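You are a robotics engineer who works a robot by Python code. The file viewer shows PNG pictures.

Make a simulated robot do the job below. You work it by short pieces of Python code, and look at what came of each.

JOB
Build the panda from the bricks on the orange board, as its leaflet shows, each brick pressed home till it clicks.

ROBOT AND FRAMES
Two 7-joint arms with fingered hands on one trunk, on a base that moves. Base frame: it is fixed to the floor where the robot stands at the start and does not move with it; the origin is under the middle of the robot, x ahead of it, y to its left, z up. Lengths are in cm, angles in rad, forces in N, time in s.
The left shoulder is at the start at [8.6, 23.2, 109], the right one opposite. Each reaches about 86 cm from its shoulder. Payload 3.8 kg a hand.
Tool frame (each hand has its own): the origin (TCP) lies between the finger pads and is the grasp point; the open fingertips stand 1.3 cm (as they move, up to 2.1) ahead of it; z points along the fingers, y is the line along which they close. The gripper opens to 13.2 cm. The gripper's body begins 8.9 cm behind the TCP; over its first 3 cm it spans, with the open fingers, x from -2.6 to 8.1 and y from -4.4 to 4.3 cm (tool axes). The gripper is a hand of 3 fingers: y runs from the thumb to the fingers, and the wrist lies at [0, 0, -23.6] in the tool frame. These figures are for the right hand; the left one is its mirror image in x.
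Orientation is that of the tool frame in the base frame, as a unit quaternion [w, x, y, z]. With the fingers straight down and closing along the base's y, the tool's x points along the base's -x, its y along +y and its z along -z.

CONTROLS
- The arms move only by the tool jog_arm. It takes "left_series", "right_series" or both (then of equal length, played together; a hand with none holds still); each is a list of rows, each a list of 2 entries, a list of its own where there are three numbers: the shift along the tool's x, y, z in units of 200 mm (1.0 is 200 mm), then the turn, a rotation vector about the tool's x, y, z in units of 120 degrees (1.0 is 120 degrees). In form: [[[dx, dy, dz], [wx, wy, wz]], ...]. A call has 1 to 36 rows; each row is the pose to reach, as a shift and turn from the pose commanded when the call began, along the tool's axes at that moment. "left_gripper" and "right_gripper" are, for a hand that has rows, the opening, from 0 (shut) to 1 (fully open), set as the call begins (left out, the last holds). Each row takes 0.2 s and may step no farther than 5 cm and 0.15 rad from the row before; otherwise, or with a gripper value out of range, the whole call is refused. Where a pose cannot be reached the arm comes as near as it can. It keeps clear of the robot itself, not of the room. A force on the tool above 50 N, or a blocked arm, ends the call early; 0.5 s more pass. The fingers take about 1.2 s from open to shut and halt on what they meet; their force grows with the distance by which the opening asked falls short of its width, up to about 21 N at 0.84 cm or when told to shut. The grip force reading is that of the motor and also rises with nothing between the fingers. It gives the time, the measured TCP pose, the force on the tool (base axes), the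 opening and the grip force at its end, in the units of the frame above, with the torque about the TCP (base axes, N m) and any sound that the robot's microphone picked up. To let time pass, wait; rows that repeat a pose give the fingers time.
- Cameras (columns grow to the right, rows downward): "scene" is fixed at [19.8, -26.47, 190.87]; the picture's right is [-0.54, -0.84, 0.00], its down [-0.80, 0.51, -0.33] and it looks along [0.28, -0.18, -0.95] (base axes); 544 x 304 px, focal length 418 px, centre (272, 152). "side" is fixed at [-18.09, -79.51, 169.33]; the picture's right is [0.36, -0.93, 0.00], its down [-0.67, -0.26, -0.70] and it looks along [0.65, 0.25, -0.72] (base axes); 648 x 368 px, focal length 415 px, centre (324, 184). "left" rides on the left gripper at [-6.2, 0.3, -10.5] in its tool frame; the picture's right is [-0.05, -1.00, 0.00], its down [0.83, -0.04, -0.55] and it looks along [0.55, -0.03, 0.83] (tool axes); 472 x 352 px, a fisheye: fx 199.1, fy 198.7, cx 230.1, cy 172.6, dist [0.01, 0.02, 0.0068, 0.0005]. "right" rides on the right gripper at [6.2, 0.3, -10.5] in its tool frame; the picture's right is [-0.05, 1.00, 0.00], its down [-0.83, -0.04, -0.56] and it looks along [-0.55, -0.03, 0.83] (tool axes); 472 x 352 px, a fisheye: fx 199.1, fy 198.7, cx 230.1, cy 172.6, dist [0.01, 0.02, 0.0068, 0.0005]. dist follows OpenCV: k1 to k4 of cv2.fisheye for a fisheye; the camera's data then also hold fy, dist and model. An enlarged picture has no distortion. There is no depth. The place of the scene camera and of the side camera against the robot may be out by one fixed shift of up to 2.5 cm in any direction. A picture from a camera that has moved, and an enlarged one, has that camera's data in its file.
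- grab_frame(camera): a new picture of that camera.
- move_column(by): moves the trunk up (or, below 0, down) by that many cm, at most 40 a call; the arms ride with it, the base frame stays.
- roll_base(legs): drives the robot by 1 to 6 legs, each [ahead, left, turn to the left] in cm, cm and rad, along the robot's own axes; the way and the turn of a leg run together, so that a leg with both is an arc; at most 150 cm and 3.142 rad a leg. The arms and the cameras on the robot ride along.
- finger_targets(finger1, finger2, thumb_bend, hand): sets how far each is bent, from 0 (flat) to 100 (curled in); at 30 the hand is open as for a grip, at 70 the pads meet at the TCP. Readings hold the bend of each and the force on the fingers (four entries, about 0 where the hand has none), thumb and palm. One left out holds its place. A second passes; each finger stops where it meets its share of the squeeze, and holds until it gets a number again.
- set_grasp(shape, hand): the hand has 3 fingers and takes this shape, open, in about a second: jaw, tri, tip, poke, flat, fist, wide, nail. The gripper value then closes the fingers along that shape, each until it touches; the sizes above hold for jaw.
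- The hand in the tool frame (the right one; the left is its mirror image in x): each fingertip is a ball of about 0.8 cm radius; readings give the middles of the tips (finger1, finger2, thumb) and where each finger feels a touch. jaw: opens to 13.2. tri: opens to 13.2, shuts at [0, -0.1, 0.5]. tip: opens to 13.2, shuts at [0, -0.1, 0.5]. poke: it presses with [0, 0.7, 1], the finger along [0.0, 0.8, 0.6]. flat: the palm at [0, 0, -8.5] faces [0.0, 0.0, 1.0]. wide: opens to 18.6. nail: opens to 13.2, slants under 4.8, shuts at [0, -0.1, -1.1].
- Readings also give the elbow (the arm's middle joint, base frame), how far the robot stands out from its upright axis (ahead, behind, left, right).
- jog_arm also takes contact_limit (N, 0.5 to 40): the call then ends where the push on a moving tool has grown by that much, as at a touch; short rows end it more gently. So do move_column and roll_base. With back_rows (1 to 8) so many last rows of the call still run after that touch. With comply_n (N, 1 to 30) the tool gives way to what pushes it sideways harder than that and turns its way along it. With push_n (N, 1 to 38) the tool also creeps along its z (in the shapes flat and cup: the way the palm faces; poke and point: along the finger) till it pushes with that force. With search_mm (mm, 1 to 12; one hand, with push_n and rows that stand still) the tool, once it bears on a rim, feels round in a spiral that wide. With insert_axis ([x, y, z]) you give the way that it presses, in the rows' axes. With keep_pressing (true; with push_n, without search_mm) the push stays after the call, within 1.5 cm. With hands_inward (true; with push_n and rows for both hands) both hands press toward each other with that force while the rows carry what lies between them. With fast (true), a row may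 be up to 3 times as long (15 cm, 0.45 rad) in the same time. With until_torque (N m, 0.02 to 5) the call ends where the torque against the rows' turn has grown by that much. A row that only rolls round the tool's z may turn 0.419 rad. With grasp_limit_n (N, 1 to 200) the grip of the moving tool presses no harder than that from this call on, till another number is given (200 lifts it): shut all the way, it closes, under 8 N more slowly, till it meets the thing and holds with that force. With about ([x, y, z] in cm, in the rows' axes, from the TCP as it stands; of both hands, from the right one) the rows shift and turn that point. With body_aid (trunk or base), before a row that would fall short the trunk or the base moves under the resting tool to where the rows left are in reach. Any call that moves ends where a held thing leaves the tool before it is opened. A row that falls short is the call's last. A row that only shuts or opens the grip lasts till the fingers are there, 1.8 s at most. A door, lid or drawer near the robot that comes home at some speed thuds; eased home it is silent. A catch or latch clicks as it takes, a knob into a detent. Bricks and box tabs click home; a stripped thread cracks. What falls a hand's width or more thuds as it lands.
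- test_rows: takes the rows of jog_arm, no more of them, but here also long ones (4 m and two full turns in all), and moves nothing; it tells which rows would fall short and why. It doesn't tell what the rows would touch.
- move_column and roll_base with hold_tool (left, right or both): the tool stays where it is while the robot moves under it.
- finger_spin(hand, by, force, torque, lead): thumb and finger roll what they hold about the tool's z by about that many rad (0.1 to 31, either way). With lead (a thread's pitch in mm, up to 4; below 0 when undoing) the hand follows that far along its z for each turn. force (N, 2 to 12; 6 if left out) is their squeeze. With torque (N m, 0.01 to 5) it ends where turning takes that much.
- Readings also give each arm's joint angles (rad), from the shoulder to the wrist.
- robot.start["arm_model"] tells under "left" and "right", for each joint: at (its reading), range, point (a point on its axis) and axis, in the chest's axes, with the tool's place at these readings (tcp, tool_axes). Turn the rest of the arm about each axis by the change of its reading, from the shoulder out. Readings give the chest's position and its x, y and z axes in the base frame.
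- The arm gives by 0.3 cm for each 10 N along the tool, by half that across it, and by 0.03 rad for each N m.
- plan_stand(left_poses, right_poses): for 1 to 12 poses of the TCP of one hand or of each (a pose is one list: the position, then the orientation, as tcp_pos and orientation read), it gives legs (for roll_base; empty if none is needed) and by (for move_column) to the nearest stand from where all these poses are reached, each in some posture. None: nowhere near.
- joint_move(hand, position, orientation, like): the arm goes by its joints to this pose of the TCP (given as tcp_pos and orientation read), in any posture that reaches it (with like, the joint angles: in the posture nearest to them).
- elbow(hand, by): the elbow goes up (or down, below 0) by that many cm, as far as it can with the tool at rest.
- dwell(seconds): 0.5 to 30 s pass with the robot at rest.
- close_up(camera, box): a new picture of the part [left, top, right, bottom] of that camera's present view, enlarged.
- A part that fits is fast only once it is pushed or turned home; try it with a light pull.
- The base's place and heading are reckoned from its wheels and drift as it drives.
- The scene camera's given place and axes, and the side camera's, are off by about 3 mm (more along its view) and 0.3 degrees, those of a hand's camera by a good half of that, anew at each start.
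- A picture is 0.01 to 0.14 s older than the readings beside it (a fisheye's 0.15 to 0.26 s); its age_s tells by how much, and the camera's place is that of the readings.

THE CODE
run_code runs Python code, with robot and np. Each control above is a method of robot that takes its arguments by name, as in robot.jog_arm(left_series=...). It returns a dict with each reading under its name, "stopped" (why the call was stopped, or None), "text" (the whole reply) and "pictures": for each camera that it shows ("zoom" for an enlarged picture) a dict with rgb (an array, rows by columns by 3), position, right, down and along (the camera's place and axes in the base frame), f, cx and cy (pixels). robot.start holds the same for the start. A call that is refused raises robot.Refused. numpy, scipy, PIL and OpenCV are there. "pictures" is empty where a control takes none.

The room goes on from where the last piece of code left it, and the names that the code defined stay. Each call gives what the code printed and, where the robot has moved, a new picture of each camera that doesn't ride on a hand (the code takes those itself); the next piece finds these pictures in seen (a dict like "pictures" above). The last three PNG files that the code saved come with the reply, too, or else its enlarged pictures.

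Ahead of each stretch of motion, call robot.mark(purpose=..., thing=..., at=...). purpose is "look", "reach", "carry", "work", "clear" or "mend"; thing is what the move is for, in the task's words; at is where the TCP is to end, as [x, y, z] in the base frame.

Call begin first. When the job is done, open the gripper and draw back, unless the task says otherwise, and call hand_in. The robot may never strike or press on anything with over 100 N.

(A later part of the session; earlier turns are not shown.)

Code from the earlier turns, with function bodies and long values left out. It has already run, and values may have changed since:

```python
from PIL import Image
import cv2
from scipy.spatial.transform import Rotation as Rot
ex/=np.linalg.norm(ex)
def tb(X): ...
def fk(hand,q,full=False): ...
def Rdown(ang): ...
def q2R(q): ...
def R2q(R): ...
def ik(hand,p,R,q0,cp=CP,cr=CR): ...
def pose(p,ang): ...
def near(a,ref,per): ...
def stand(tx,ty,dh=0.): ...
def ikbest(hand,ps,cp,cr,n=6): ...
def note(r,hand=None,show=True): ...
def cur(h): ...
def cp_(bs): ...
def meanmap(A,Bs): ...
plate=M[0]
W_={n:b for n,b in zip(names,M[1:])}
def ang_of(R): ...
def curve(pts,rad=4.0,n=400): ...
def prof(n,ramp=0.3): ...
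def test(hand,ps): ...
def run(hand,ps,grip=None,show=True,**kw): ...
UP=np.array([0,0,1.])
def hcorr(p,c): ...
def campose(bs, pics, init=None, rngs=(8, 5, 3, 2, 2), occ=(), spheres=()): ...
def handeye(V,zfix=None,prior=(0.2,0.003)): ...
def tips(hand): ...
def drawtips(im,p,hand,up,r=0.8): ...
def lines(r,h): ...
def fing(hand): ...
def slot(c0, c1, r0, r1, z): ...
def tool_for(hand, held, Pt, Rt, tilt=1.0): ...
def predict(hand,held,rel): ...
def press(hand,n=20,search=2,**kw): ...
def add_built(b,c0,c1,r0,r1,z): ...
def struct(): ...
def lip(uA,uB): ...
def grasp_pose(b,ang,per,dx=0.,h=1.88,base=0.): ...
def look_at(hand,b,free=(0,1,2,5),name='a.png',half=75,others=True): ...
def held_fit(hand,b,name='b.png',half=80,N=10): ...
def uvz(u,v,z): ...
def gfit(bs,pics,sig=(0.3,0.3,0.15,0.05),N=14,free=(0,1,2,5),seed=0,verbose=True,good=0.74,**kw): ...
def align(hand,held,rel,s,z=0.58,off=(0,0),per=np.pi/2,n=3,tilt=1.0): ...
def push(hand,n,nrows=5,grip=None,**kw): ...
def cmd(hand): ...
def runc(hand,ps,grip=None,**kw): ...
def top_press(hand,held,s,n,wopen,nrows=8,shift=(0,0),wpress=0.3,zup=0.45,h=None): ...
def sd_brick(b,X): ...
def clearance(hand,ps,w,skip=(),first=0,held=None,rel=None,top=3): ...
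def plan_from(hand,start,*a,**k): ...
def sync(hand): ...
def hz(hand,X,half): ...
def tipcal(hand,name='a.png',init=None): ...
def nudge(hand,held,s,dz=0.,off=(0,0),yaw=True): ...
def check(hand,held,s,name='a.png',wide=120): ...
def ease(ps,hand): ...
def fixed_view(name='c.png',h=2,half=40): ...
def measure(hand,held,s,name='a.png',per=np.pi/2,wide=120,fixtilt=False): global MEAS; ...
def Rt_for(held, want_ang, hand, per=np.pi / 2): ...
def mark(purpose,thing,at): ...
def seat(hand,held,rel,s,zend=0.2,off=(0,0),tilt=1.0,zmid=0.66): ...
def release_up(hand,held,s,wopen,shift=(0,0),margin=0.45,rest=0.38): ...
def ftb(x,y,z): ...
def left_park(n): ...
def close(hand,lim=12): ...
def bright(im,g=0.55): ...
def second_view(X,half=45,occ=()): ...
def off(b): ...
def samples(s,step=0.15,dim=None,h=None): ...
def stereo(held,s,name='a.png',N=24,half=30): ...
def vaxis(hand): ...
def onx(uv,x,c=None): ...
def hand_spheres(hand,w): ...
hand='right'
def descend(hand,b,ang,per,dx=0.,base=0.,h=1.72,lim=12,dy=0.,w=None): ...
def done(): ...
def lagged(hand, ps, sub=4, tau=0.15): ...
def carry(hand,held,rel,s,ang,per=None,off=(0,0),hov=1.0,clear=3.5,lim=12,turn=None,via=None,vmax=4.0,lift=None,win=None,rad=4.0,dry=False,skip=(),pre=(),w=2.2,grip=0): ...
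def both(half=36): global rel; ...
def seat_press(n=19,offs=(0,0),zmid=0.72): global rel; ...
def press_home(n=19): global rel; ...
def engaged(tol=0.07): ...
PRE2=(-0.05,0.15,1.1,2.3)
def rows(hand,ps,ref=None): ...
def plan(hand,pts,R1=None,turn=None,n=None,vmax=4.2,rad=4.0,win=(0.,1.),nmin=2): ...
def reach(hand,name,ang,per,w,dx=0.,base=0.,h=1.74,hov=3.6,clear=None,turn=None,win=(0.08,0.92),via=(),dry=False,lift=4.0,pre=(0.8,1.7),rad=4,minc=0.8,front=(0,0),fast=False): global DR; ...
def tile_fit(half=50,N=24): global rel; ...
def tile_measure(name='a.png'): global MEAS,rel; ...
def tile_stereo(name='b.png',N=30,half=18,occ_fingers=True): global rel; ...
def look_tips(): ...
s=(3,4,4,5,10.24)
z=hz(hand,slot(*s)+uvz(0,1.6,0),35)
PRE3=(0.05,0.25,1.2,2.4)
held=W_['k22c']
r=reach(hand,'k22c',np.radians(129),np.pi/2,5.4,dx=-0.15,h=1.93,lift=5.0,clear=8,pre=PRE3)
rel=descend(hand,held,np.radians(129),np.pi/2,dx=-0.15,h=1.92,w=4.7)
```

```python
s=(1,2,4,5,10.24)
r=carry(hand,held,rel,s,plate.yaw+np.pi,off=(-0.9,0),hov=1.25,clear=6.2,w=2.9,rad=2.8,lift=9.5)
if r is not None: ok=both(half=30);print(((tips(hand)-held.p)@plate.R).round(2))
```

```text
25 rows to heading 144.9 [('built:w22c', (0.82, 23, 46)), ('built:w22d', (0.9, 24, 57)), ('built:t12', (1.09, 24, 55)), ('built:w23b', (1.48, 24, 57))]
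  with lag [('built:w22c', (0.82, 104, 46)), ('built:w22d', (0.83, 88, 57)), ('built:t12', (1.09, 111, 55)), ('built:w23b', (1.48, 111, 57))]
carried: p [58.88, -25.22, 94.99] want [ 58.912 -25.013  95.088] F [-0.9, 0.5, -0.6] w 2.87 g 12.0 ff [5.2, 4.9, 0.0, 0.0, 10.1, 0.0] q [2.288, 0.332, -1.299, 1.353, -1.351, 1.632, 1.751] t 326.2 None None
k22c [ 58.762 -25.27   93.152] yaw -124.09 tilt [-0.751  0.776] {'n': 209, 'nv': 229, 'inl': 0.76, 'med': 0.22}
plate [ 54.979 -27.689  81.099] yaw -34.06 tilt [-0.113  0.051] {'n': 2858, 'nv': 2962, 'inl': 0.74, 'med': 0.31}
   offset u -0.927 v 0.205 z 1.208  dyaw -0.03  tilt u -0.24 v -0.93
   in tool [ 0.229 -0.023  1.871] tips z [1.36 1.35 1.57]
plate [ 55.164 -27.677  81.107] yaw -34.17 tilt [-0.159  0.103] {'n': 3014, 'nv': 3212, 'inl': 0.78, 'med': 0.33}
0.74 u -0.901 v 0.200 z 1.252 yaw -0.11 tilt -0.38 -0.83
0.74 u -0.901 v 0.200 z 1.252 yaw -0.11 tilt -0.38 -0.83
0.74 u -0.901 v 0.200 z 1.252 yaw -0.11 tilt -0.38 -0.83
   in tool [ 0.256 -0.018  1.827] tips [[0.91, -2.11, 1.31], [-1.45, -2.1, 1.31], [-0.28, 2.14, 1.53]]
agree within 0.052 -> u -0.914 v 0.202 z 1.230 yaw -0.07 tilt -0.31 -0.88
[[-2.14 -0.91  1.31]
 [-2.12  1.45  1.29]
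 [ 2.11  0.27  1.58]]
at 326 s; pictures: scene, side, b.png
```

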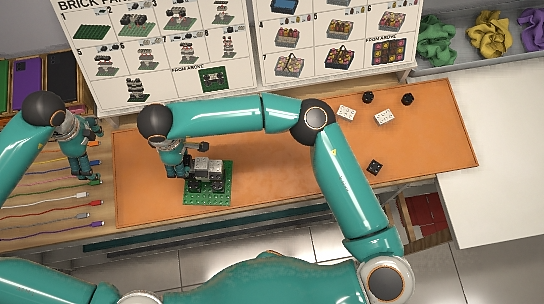

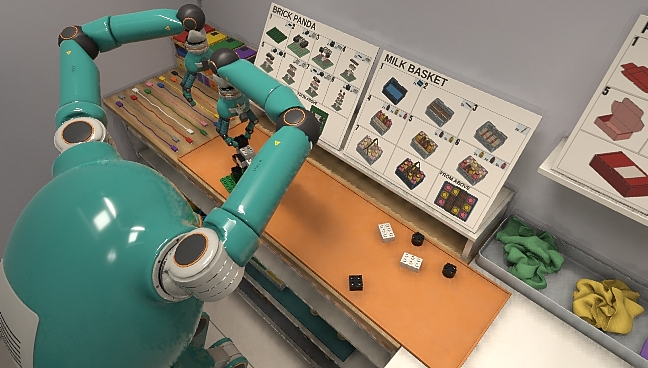

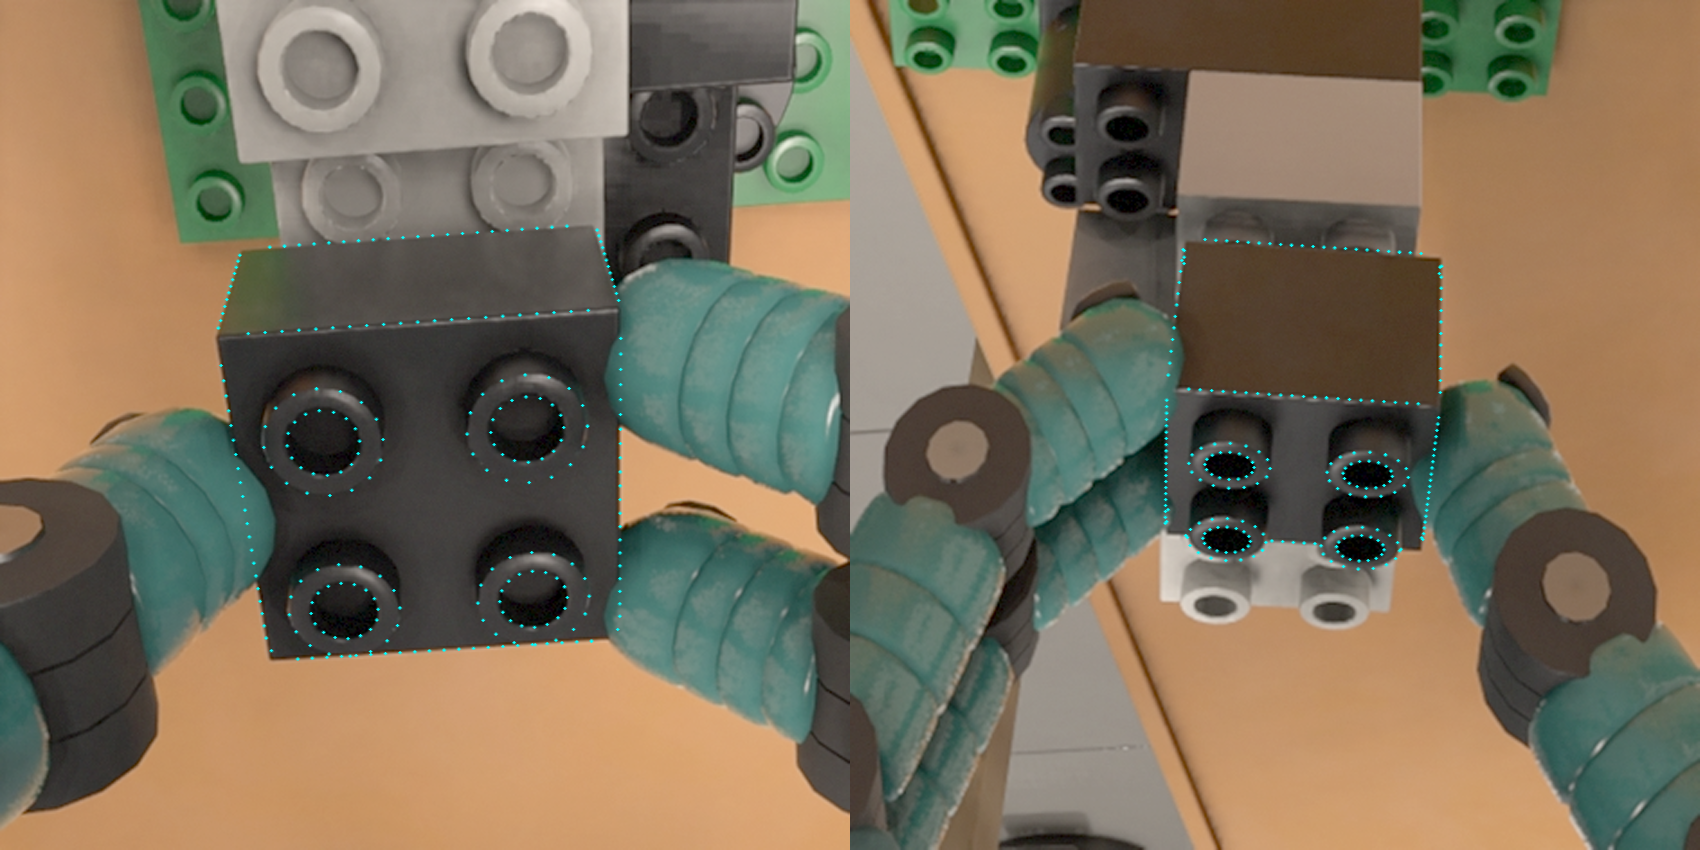

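```python
ok=seat_press(n=17,offs=(-0.01,0));print(ok)
```

```text
seated: F [0.1, 0.0, 2.1] w 2.87 ff [5.3, 5.1, 0.0, 0.0, 10.7, 0.0] t 327.7 None heard None
k22c [ 58.197 -25.945  92.196] yaw -124.04 tilt [-0.495 -0.182] {'n': 180, 'nv': 229, 'inl': 0.63, 'med': 0.31}
plate [ 55.047 -27.753  81.079] yaw -34.05 tilt [-0.061  0.091] {'n': 2613, 'nv': 2712, 'inl': 0.76, 'med': 0.32}
   offset u -0.053 v 0.018 z 0.277  dyaw 0.00  tilt u 0.47 v -0.21
   in tool [ 0.211 -0.032  1.882] tips z [1.38 1.36 1.58]
pushed: moved [ 0.152 -0.135 -0.539] F [0.2, -1.2, 16.3] mean [0.49, -0.62, 12.43] T [-0.01, 0.0, -0.01] w 2.88 g 21.3 ff [11.0, 10.5, 0.1, 0.0, 22.4, 0.0] t 329.3 | stopped: None | heard: click
k22c [ 58.138 -26.124  92.082] yaw -124.18 tilt [-0.214  0.685] {'n': 192, 'nv': 245, 'inl': 0.59, 'med': 0.43}
plate [ 55.055 -27.816  81.145] yaw -34.03 tilt [-0.034  0.131] {'n': 2407, 'nv': 2505, 'inl': 0.75, 'med': 0.32}
   offset u 0.090 v 0.027 z 0.100  dyaw -0.14  tilt u -0.36 v -0.46
   in tool [ 0.38  -0.049  1.547] tips z [1.06 1.19 1.24]
True
at 329 s; pictures: scene, side, a.png
```

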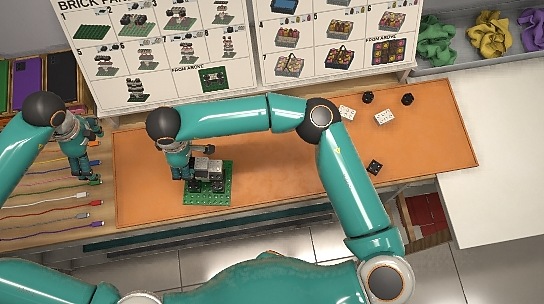

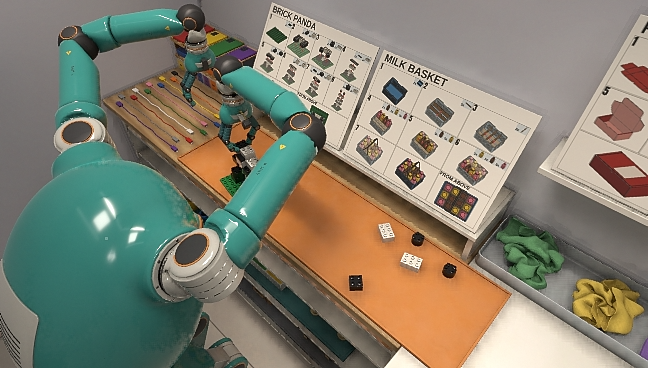

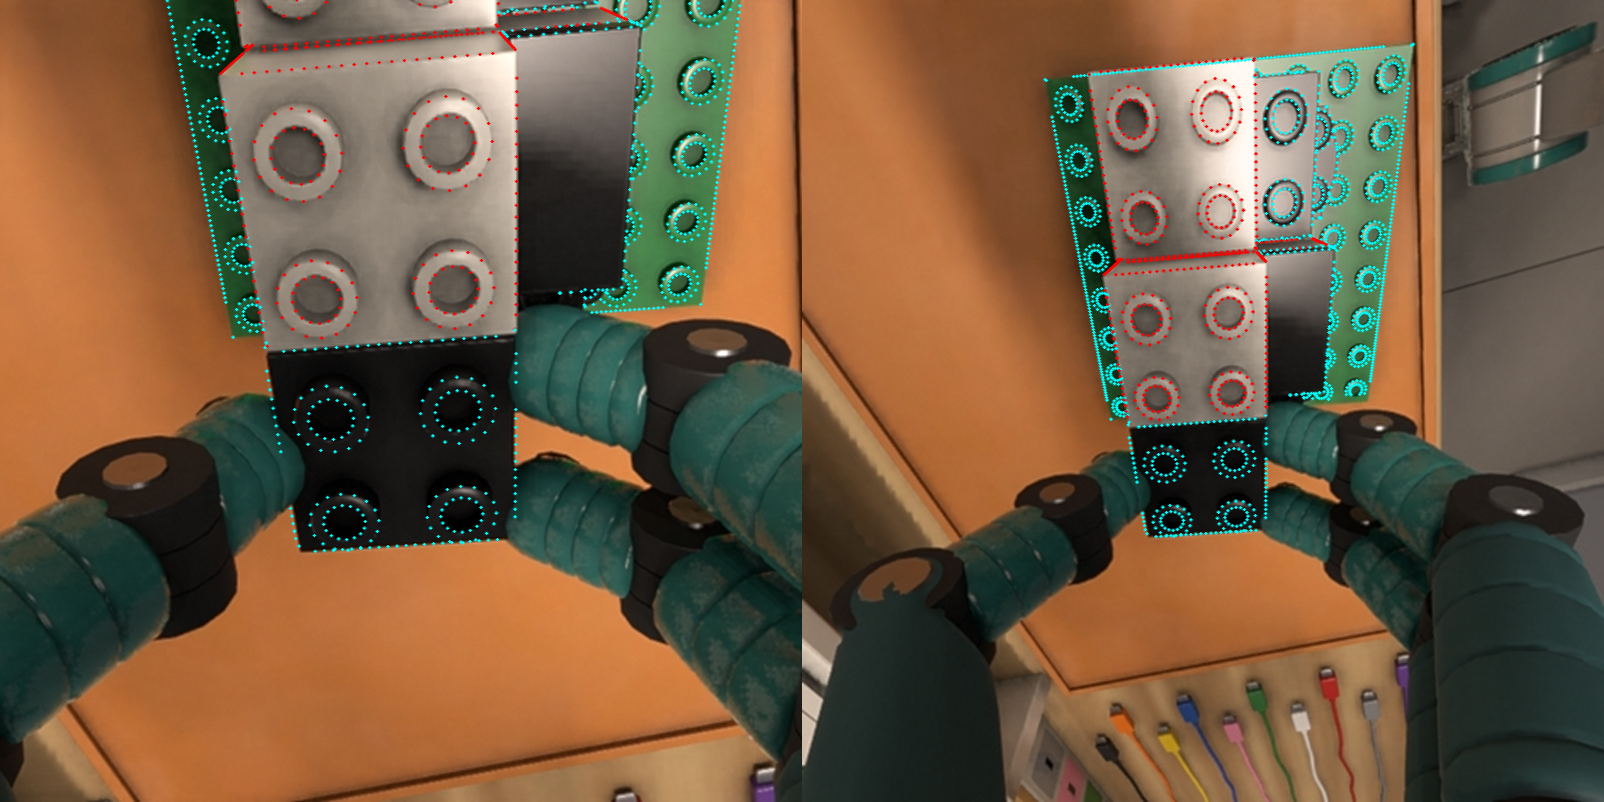

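```python
h2=held.copy();h2.p=slot(*s)+UP*0.05;stereo(h2,s,half=30,name='b.png',N=16)
```

```text
plate [ 55.259 -27.777  81.03 ] yaw -34.03 tilt [-0.078  0.175] {'n': 3217, 'nv': 3427, 'inl': 0.77, 'med': 0.32}
0.71 u 0.002 v 0.009 z -0.007 yaw -0.02 tilt -0.39 -0.02
0.71 u 0.002 v 0.009 z -0.007 yaw -0.01 tilt -0.39 -0.02
0.7 u 0.002 v 0.010 z -0.007 yaw -0.02 tilt -0.39 -0.04
   in tool [ 0.293 -0.029  1.655] tips [[0.86, -1.96, 1.15], [-1.51, -2.09, 1.28], [-0.29, 2.12, 1.37]]
at 329 s; pictures: b.png
```

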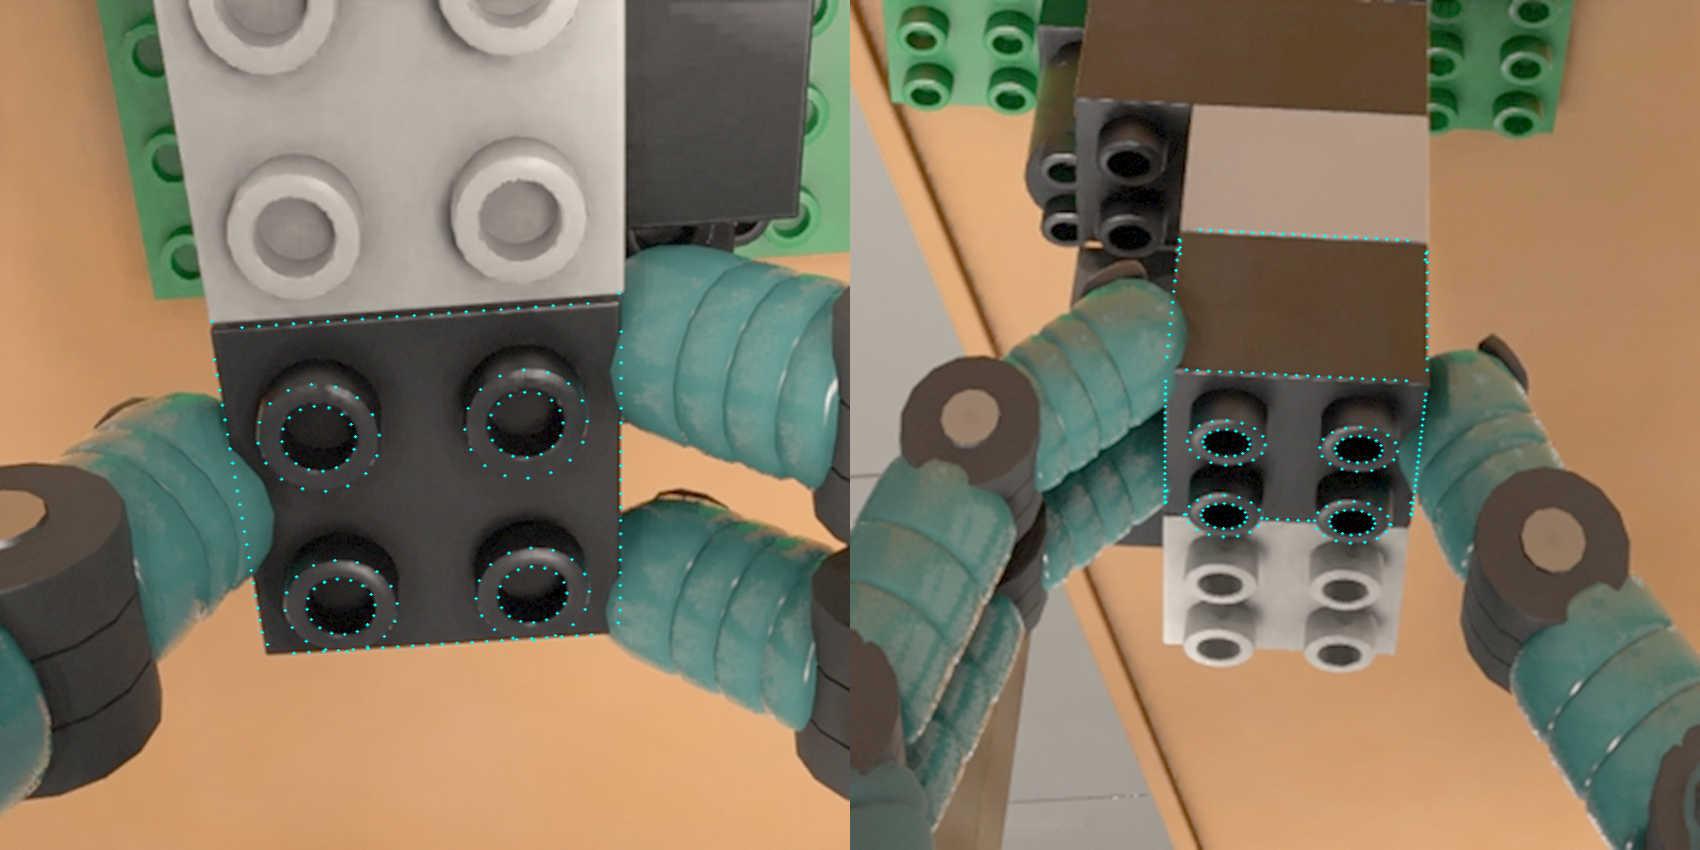

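```python
done()
held=W_['k22b']
r=reach(hand,'k22b',np.radians(112),np.pi/2,5.6,dx=0.15,h=1.9,lift=5.5,clear=8,pre=PRE2)
if r is not None: o=look_at(hand,held)
```

```text
24 rows, heading 112.6; every row is in reach
 way [('built:k22c', (1.68, 18, 9)), ('built:w22d', (1.82, 18, 18)), ('built:t12', (2.13, 18, 18))]  at grasp [('w23c', (7.53, 0, 5)), ('leaflet', (9.0, 0, 0)), ('w23a', (11.78, 0, 4))]
reached: p [33.72, -68.52, 86.55] want [ 33.909 -68.397  86.5  ] w 5.55 F [0.5, -0.6, 0.1] q [1.712, 1.92, -1.283, 2.311, -1.388, 1.356, 1.583] t 334.2 None None
k22b [ 34.022 -68.297  80.868] yaw -157.18 tilt [0. 0.] {'n': 232, 'nv': 260, 'inl': 0.82, 'med': 0.2}
   moved from map [-0.045  0.089 -0.132] 0.2
at 334 s; pictures: scene, side, a.png
```

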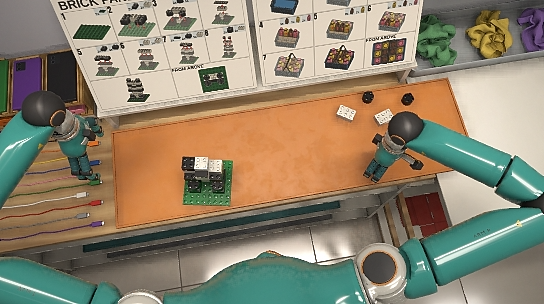

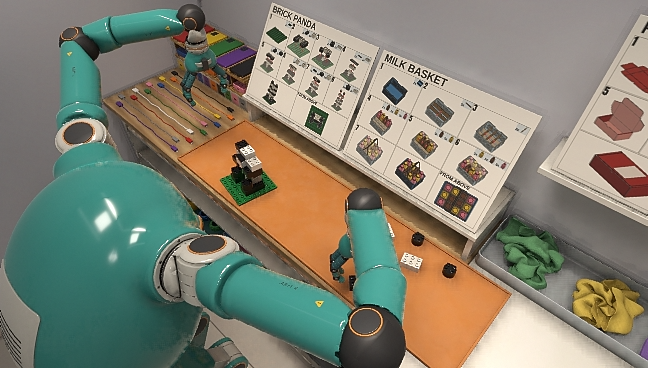

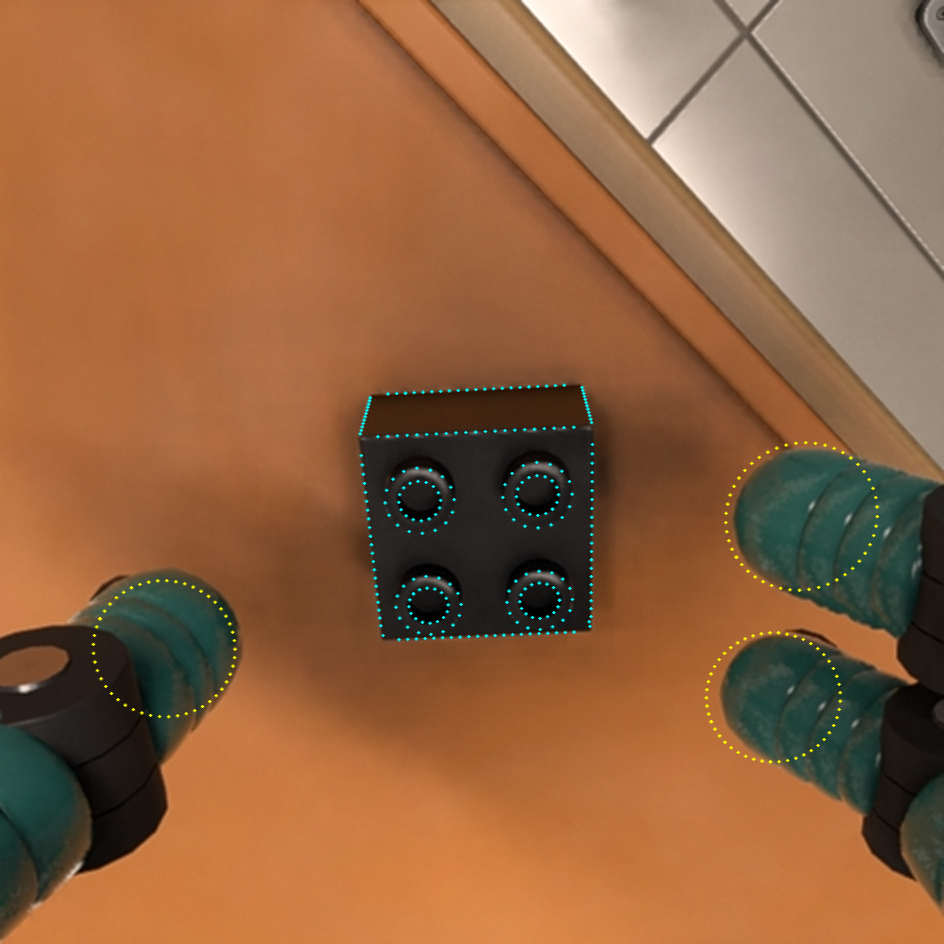

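```python
rel=descend(hand,held,np.radians(112),np.pi/2,dx=0.18,h=1.93,w=4.7)
print(rel is not None)
if rel is not None:
    p,R=cur(hand);print('finger x about the brick',((tips(hand)-held.p)@R)[:,0].round(2))
```

```text
down: p [33.83, -68.45, 82.86] want [ 33.837 -68.32   82.798] F [-0.2, -0.5, -0.2] w 4.59 None None
closed: p [33.83, -68.46, 82.87] F [0.0, -0.1, 0.7] w 2.74 g 12.1 ff [3.7, 4.1, 0.0, 0.0, 7.8, 0.0] t 336.7 None None
k22b [ 34.036 -68.238  80.991] yaw -158.38 tilt [-0.83  -0.167] {'n': 216, 'nv': 227, 'inl': 0.86, 'med': 0.24}
   in tool [-0.168  0.059  1.942] tips in brick [[1.42, -2.21, 1.49], [-1.02, -2.17, 1.49], [0.14, 2.22, 1.59]]
True
finger x about the brick [ 1.41 -1.03  0.2 ]
at 337 s; pictures: scene, side, b.png
```

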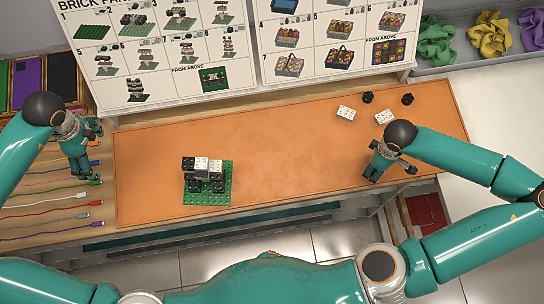

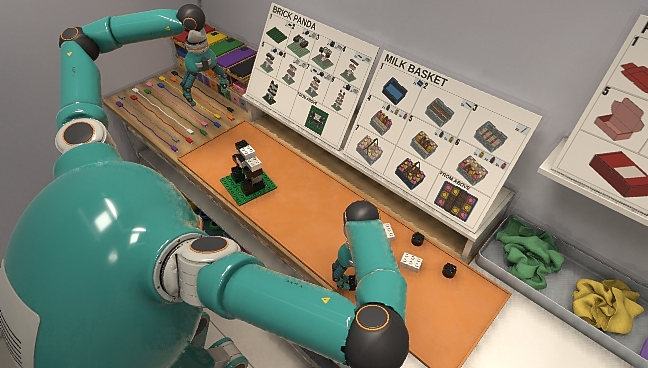

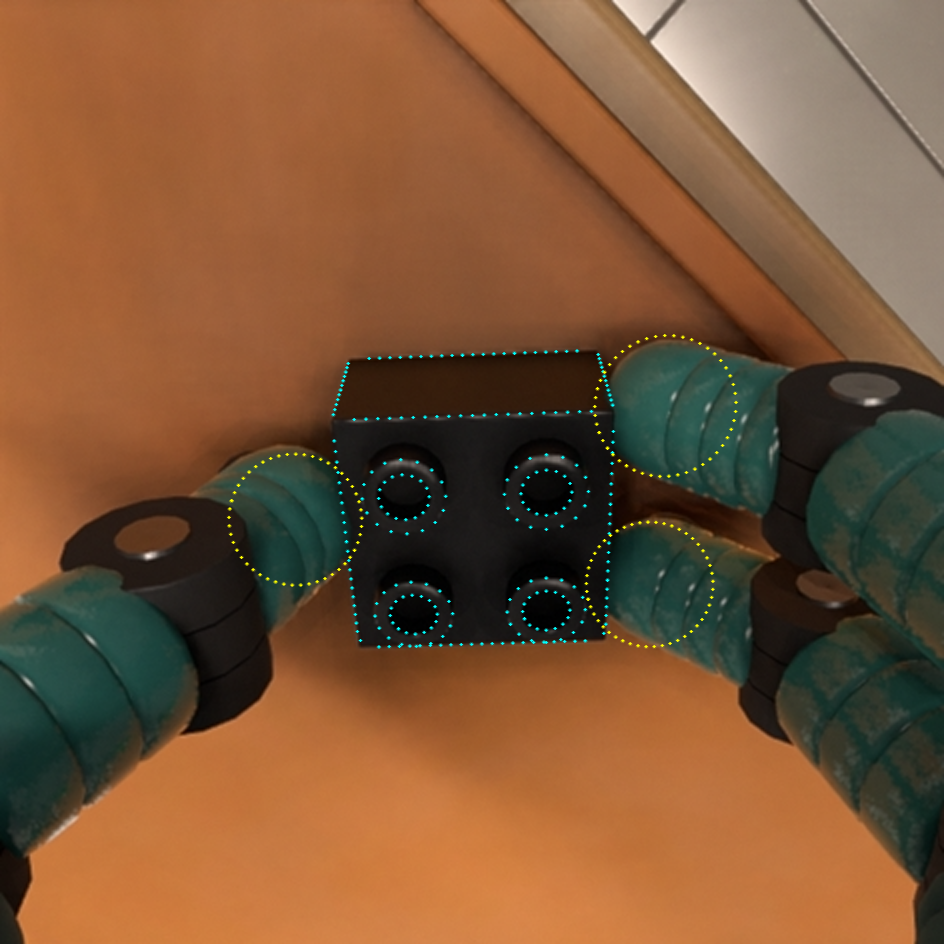

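```python
s=(5,6,4,5,10.24)
r=carry(hand,held,rel,s,plate.yaw+np.pi,off=(0.9,0),hov=1.25,clear=4.6,w=2.9,rad=3.5,lift=8)
if r is not None: ok=both(half=30);print(((tips(hand)-held.p)@plate.R).round(2))
```

```text
19 rows to heading 146.8 [('built:w22b', (0.82, 18, 36)), ('built:w22d', (0.9, 18, 35)), ('built:t12', (1.09, 18, 35)), ('built:w23b', (1.48, 18, 35))]
  with lag [('built:w22b', (0.82, 81, 36)), ('built:w22d', (0.9, 78, 35)), ('built:t12', (1.09, 87, 35)), ('built:w23b', (1.48, 87, 35))]
carried: p [54.13, -32.42, 95.12] want [ 54.058 -32.254  95.064] F [0.4, 0.4, -0.7] w 2.72 g 11.6 ff [5.0, 5.9, 0.1, 0.0, 10.9, 0.0] q [2.217, 0.588, -1.258, 1.703, -1.332, 1.646, 1.812] t 340.6 None None
k22b [ 54.136 -32.126  93.298] yaw -124.51 tilt [-0.632  0.367] {'n': 199, 'nv': 223, 'inl': 0.74, 'med': 0.28}
plate [ 55.105 -27.781  81.035] yaw -34.04 tilt [-0.169  0.174] {'n': 3302, 'nv': 3447, 'inl': 0.82, 'med': 0.27}
   offset u 0.953 v 0.080 z 1.413  dyaw -0.47  tilt u 0.10 v -0.49
   in tool [-0.179  0.079  1.876] tips z [1.46 1.45 1.44]
plate [ 55.178 -27.639  81.133] yaw -34.15 tilt [-0.194  0.133] {'n': 3193, 'nv': 3376, 'inl': 0.78, 'med': 0.35}
0.74 u 0.987 v 0.065 z 1.470 yaw -0.37 tilt -0.08 -0.20
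0.72 u 0.984 v 0.066 z 1.471 yaw -0.39 tilt 0.00 -0.23
0.72 u 0.984 v 0.066 z 1.471 yaw -0.39 tilt 0.00 -0.23
   in tool [-0.145  0.094  1.819] tips [[1.35, -2.08, 1.39], [-1.03, -2.13, 1.39], [0.14, 2.15, 1.39]]
agree within 0.068 -> u 0.970 v 0.073 z 1.441 yaw -0.42 tilt 0.01 -0.35
[[-2.1  -1.35  1.41]
 [-2.14  1.03  1.41]
 [ 2.14 -0.17  1.43]]
at 341 s; pictures: scene, side, b.png
```

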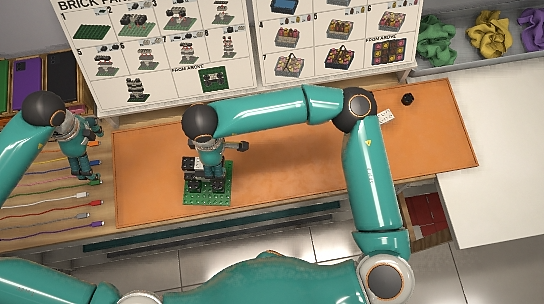

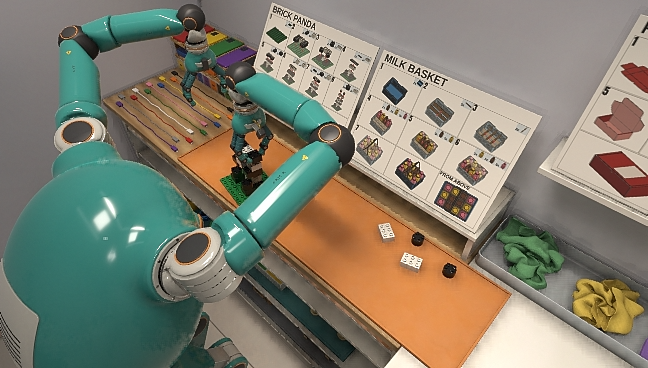

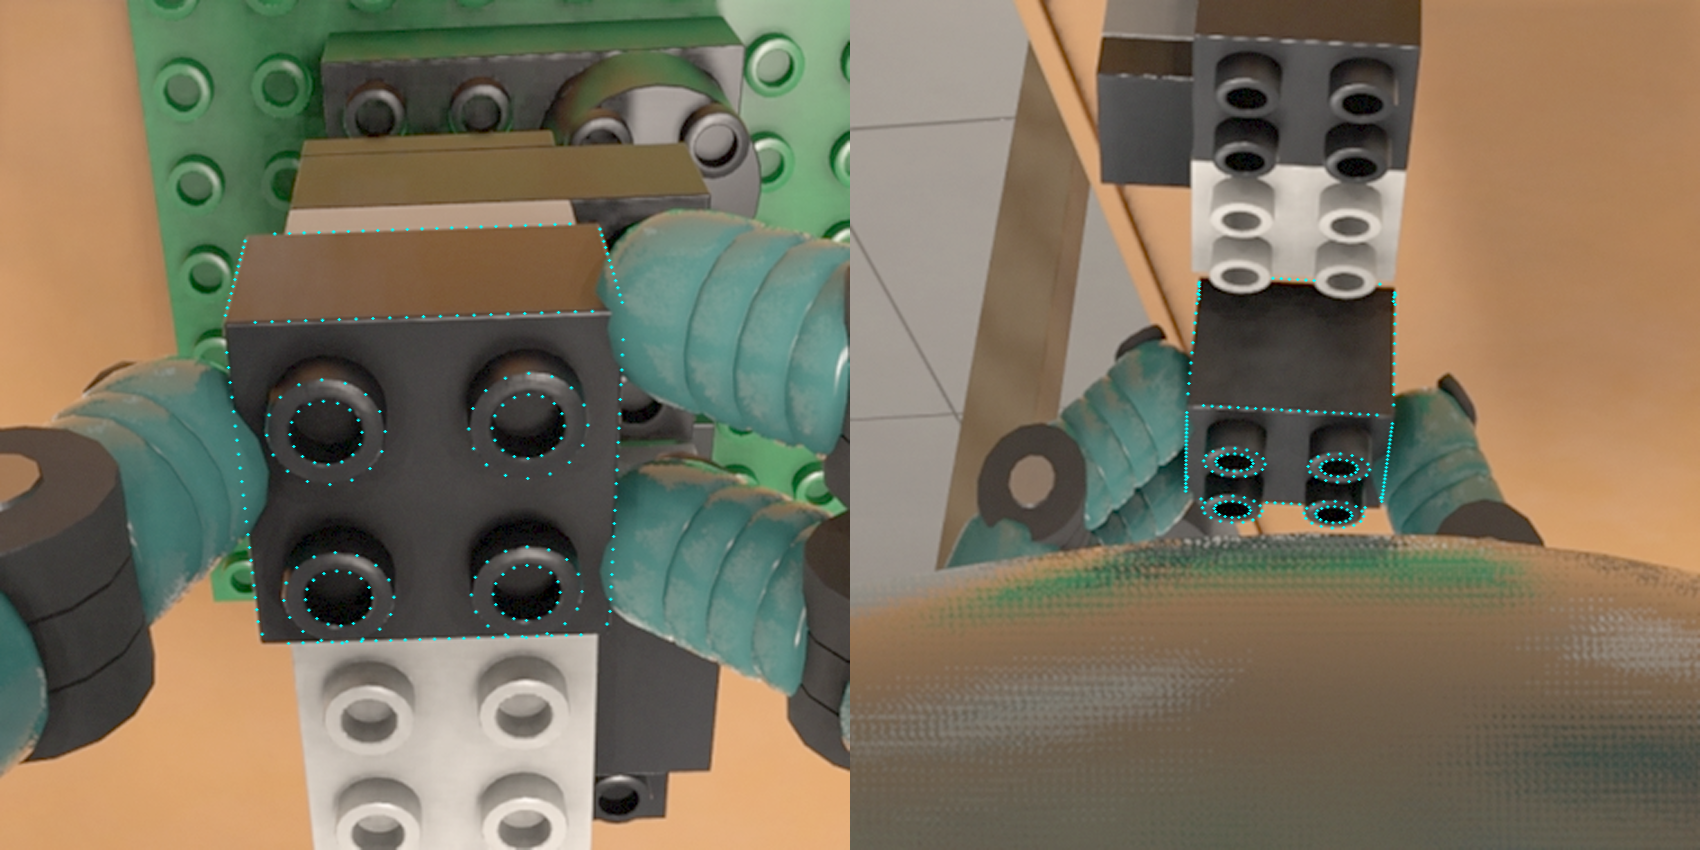

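```python
held.p=held.p+uvz(0.012,0,0.02);p,R=cur(hand);rel=(R.T@(held.p-p),R.T@held.R)
ok=seat_press(n=17,offs=(0.0,0));print(ok)
```

```text
seated: F [0.6, -0.7, 2.8] w 2.72 ff [5.3, 6.0, 0.0, 0.1, 11.8, 0.0] t 342.1 None heard None
k22b [ 54.594 -31.361  92.167] yaw -124.31 tilt [-0.564  0.231] {'n': 206, 'nv': 224, 'inl': 0.75, 'med': 0.27}
plate [ 55.043 -27.836  81.024] yaw -34.05 tilt [-0.113  0.11 ] {'n': 3330, 'nv': 3486, 'inl': 0.83, 'med': 0.27}
   offset u -0.023 v 0.031 z 0.297  dyaw -0.27  tilt u 0.15 v -0.44
   in tool [-0.167  0.056  1.834] tips z [1.43 1.42 1.39]
pushed: moved [-0.018 -0.011 -0.412] F [-0.7, -2.5, 16.8] mean [-0.01, -1.66, 12.44] T [0.03, 0.02, -0.04] w 2.75 g 20.5 ff [10.9, 11.7, 0.1, 0.0, 23.5, 0.0] t 343.7 | stopped: None | heard: click
k22b [ 54.66  -31.15   91.972] yaw -124.17 tilt [-0.922 -0.601] {'n': 211, 'nv': 241, 'inl': 0.72, 'med': 0.33}
plate [ 55.123 -27.618  81.099] yaw -34.06 tilt [-0.112  0.061] {'n': 3270, 'nv': 3450, 'inl': 0.82, 'med': 0.27}
   offset u -0.017 v 0.018 z 0.030  dyaw -0.11  tilt u 1.00 v -0.30
   in tool [-0.146  0.058  1.614] tips z [1.28 1.07 1.18]
True
at 344 s; pictures: scene, side, a.png
```

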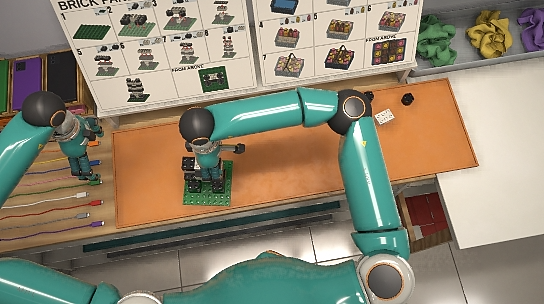

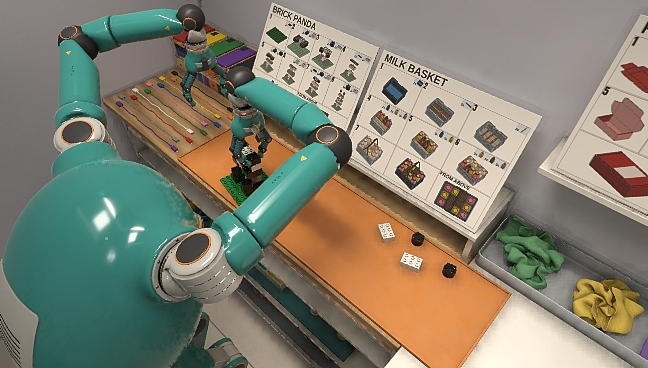

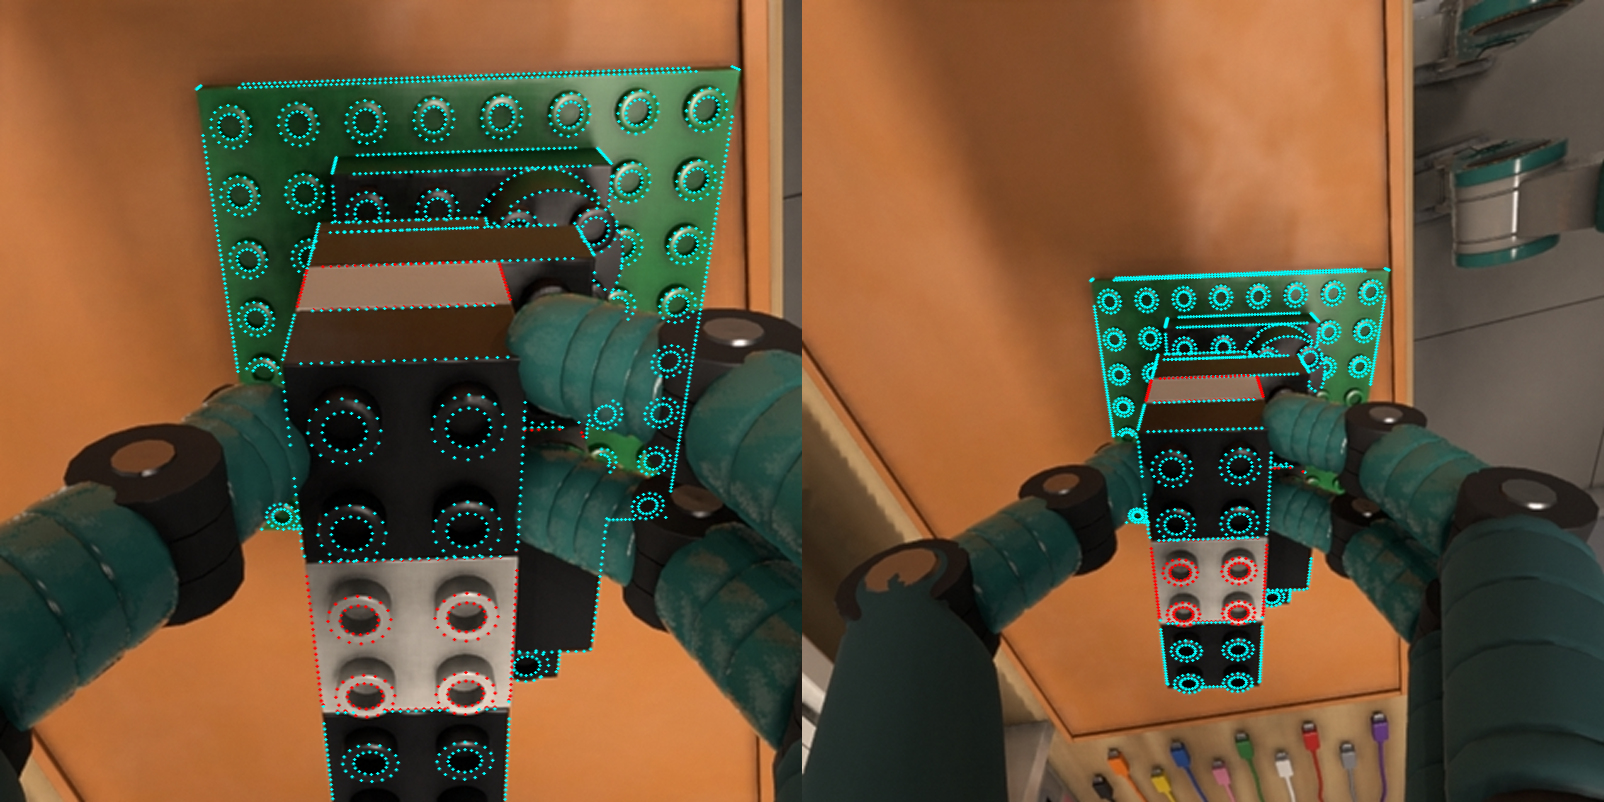

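```python
done()
THING='white 2x3 brick'
for nm,a in (('w23a',122),('w23c',174)):
    print(nm,a);reach(hand,nm,np.radians(a),np.pi,5.2,base=np.pi/2,h=1.72,lift=5.0,clear=9,pre=PRE2,dry=True,front=(1.5,0.6))
for nm in ('r2','r3'):
    b=W_[nm];print(nm,tb(b.p),np.degrees(b.yaw))
    for a in (50,60,68,78,90,110):
        for lean in (0,10,18,25):
            Rg=Rot.from_rotvec(ex*np.radians(lean)).as_matrix()@Rdown(np.radians(a));g=b.p+UP*1.25-Rg[:,2]*0.45
            print('  ',a,lean,clearance(hand,[(g,Rg)],4.6,skip=(nm,'w23a','w23c'),top=2))
```

```text
w23a 122
21 rows, heading 122.5; every row is in reach
 way [('shelf', (1.2, 95, 6)), ('built:k22b', (1.45, 18, 18)), ('leaflet', (1.49, 75, 6))]  at grasp [('shelf', (1.36, 0, 7)), ('r2', (2.41, 0, 3)), ('leaflet', (3.38, 0, 27))]
w23c 174
24 rows, heading 174.2; every row is in reach
 way [('built:k22b', (1.43, 18, 18)), ('built:w22d', (1.53, 18, 9)), ('built:t12', (2.02, 18, 9))]  at grasp [('r2', (0.83, 0, 3)), ('shelf', (3.44, 0, 6)), ('w23a', (5.35, 0, 3))]
r2 [74.65  25.316 81.   ] -115.0030718427455
   50 0 [('shelf', (-1.02, 0, 17)), ('leaflet', (-0.05, 0, 30))]
   50 10 [('shelf', (0.15, 0, 16)), ('leaflet', (2.17, 0, 29))]
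   50 18 [('shelf', (1.05, 0, 16)), ('leaflet', (3.63, 0, 29))]
   50 25 [('shelf', (1.71, 0, 15)), ('r3', (3.66, 0, 6))]
   60 0 [('shelf', (-0.41, 0, 17)), ('leaflet', (-0.05, 0, 30))]
   60 10 [('shelf', (0.85, 0, 16)), ('leaflet', (2.45, 0, 29))]
   60 18 [('shelf', (1.76, 0, 16)), ('r3', (3.84, 0, 5))]
   60 25 [('shelf', (2.5, 0, 15)), ('r3', (3.65, 0, 6))]
   68 0 [('leaflet', (-0.05, 0, 30)), ('shelf', (0.12, 0, 17))]
   68 10 [('shelf', (1.45, 0, 16)), ('leaflet', (2.48, 0, 30))]
   68 18 [('shelf', (2.37, 0, 16)), ('r3', (4.02, 0, 5))]
   68 25 [('shelf', (3.18, 0, 15)), ('r3', (3.85, 0, 6))]
   78 0 [('leaflet', (-0.05, 0, 30)), ('shelf', (0.45, 0, 8))]
   78 10 [('shelf', (1.64, 0, 7)), ('leaflet', (2.37, 0, 27))]
   78 18 [('shelf', (2.57, 0, 7)), ('leaflet', (3.81, 0, 27))]
   78 25 [('shelf', (3.25, 0, 6)), ('r3', (4.28, 0, 5))]
   90 0 [('shelf', (-0.39, 0, 8)), ('leaflet', (-0.05, 0, 30))]
   90 10 [('shelf', (0.64, 0, 7)), ('leaflet', (2.04, 0, 27))]
   90 18 [('shelf', (1.57, 0, 7)), ('leaflet', (3.51, 0, 27))]
   90 25 [('shelf', (2.11, 0, 6)), ('leaflet', (4.7, 0, 27))]
   110 0 [('shelf', (-1.45, 0, 8)), ('leaflet', (-0.41, 0, 27))]
   110 10 [('shelf', (-0.77, 0, 7)), ('leaflet', (1.57, 0, 27))]
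   110 18 [('shelf', (0.12, 0, 7)), ('leaflet', (3.07, 0, 27))]
   110 25 [('shelf', (0.47, 0, 6)), ('leaflet', (4.3, 0, 27))]
r3 [85.86  22.697 81.   ] -100.9455008643666
   50 0 [('shelf', (1.6, 0, 17)), ('leaflet', (2.48, 0, 30))]
   50 10 [('shelf', (2.69, 0, 16)), ('r2', (4.48, 0, 21))]
   50 18 [('shelf', (3.41, 0, 15)), ('r2', (4.56, 0, 21))]
   50 25 [('shelf', (4.04, 0, 15)), ('r2', (4.63, 0, 21))]
   60 0 [('shelf', (2.21, 0, 17)), ('leaflet', (2.48, 0, 30))]
   60 10 [('shelf', (3.4, 0, 16)), ('r2', (4.42, 0, 12))]
   60 18 [('shelf', (4.22, 0, 15)), ('r2', (4.5, 0, 12))]
   60 25 [('r2', (4.58, 0, 12)), ('shelf', (4.84, 0, 15))]
   68 0 [('leaflet', (2.48, 0, 30)), ('shelf', (2.74, 0, 17))]
   68 10 [('shelf', (4.01, 0, 16)), ('r2', (4.33, 0, 12))]
   68 18 [('r2', (4.41, 0, 12)), ('shelf', (4.91, 0, 15))]
   68 25 [('r2', (4.49, 0, 12)), ('shelf', (5.53, 0, 15))]
   78 0 [('leaflet', (2.48, 0, 30)), ('shelf', (2.85, 0, 27))]
   78 10 [('r2', (4.42, 0, 12)), ('shelf', (4.67, 0, 27))]
   78 18 [('r2', (4.5, 0, 12)), ('shelf', (5.73, 0, 16))]
   78 25 [('r2', (4.58, 0, 12)), ('shelf', (6.42, 0, 15))]
   90 0 [('leaflet', (2.48, 0, 30)), ('shelf', (2.53, 0, 27))]
   90 10 [('shelf', (3.92, 0, 7)), ('leaflet', (4.57, 0, 27))]
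   90 18 [('shelf', (4.76, 0, 7)), ('r2', (4.9, 0, 12))]
   90 25 [('r2', (4.97, 0, 12)), ('shelf', (5.35, 0, 6))]
   110 0 [('shelf', (1.25, 0, 8)), ('leaflet', (2.12, 0, 27))]
   110 10 [('shelf', (2.19, 0, 7)), ('leaflet', (4.09, 0, 27))]
   110 18 [('shelf', (2.83, 0, 6)), ('leaflet', (5.6, 0, 27))]
   110 25 [('shelf', (3.35, 0, 6)), ('r2', (6.11, 0, 12))]
at 344 s; pictures: scene, side
```

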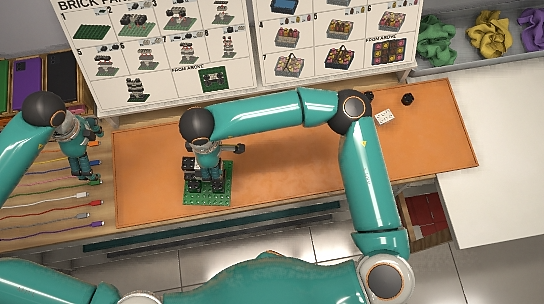

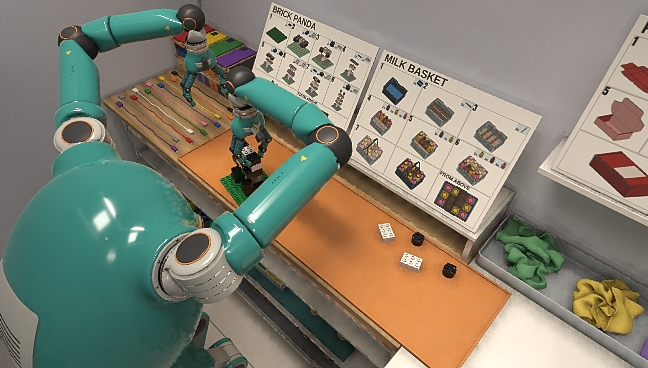

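```python
held=W_['w23a']
r=reach(hand,'w23a',np.radians(122),np.pi,5.2,base=np.pi/2,h=1.72,hov=3.4,lift=5.0,clear=9,pre=PRE2,front=(2.0,0.9))
if r is not None: o=look_at(hand,held)
```

```text
21 rows, heading 122.5; every row is in reach
 way [('built:k22b', (1.45, 18, 18)), ('shelf', (1.5, 95, 6)), ('built:w22d', (1.55, 18, 9))]  at grasp [('shelf', (1.36, 0, 7)), ('r2', (2.41, 0, 3)), ('leaflet', (3.38, 0, 27))]
reached: p [50.5, -71.12, 86.15] want [ 50.493 -70.784  86.179] w 5.15 F [-0.1, 0.4, -0.5] q [1.772, 1.41, -1.257, 1.716, -1.461, 1.504, 1.33] t 348.0 None None
w23a [ 51.443 -71.108  81.007] yaw -147.27 tilt [0. 0.] {'n': 340, 'nv': 349, 'inl': 0.93, 'med': 0.24}
   moved from map [ 0.09   0.061 -0.052] 0.21
at 348 s; pictures: scene, side, a.png
```

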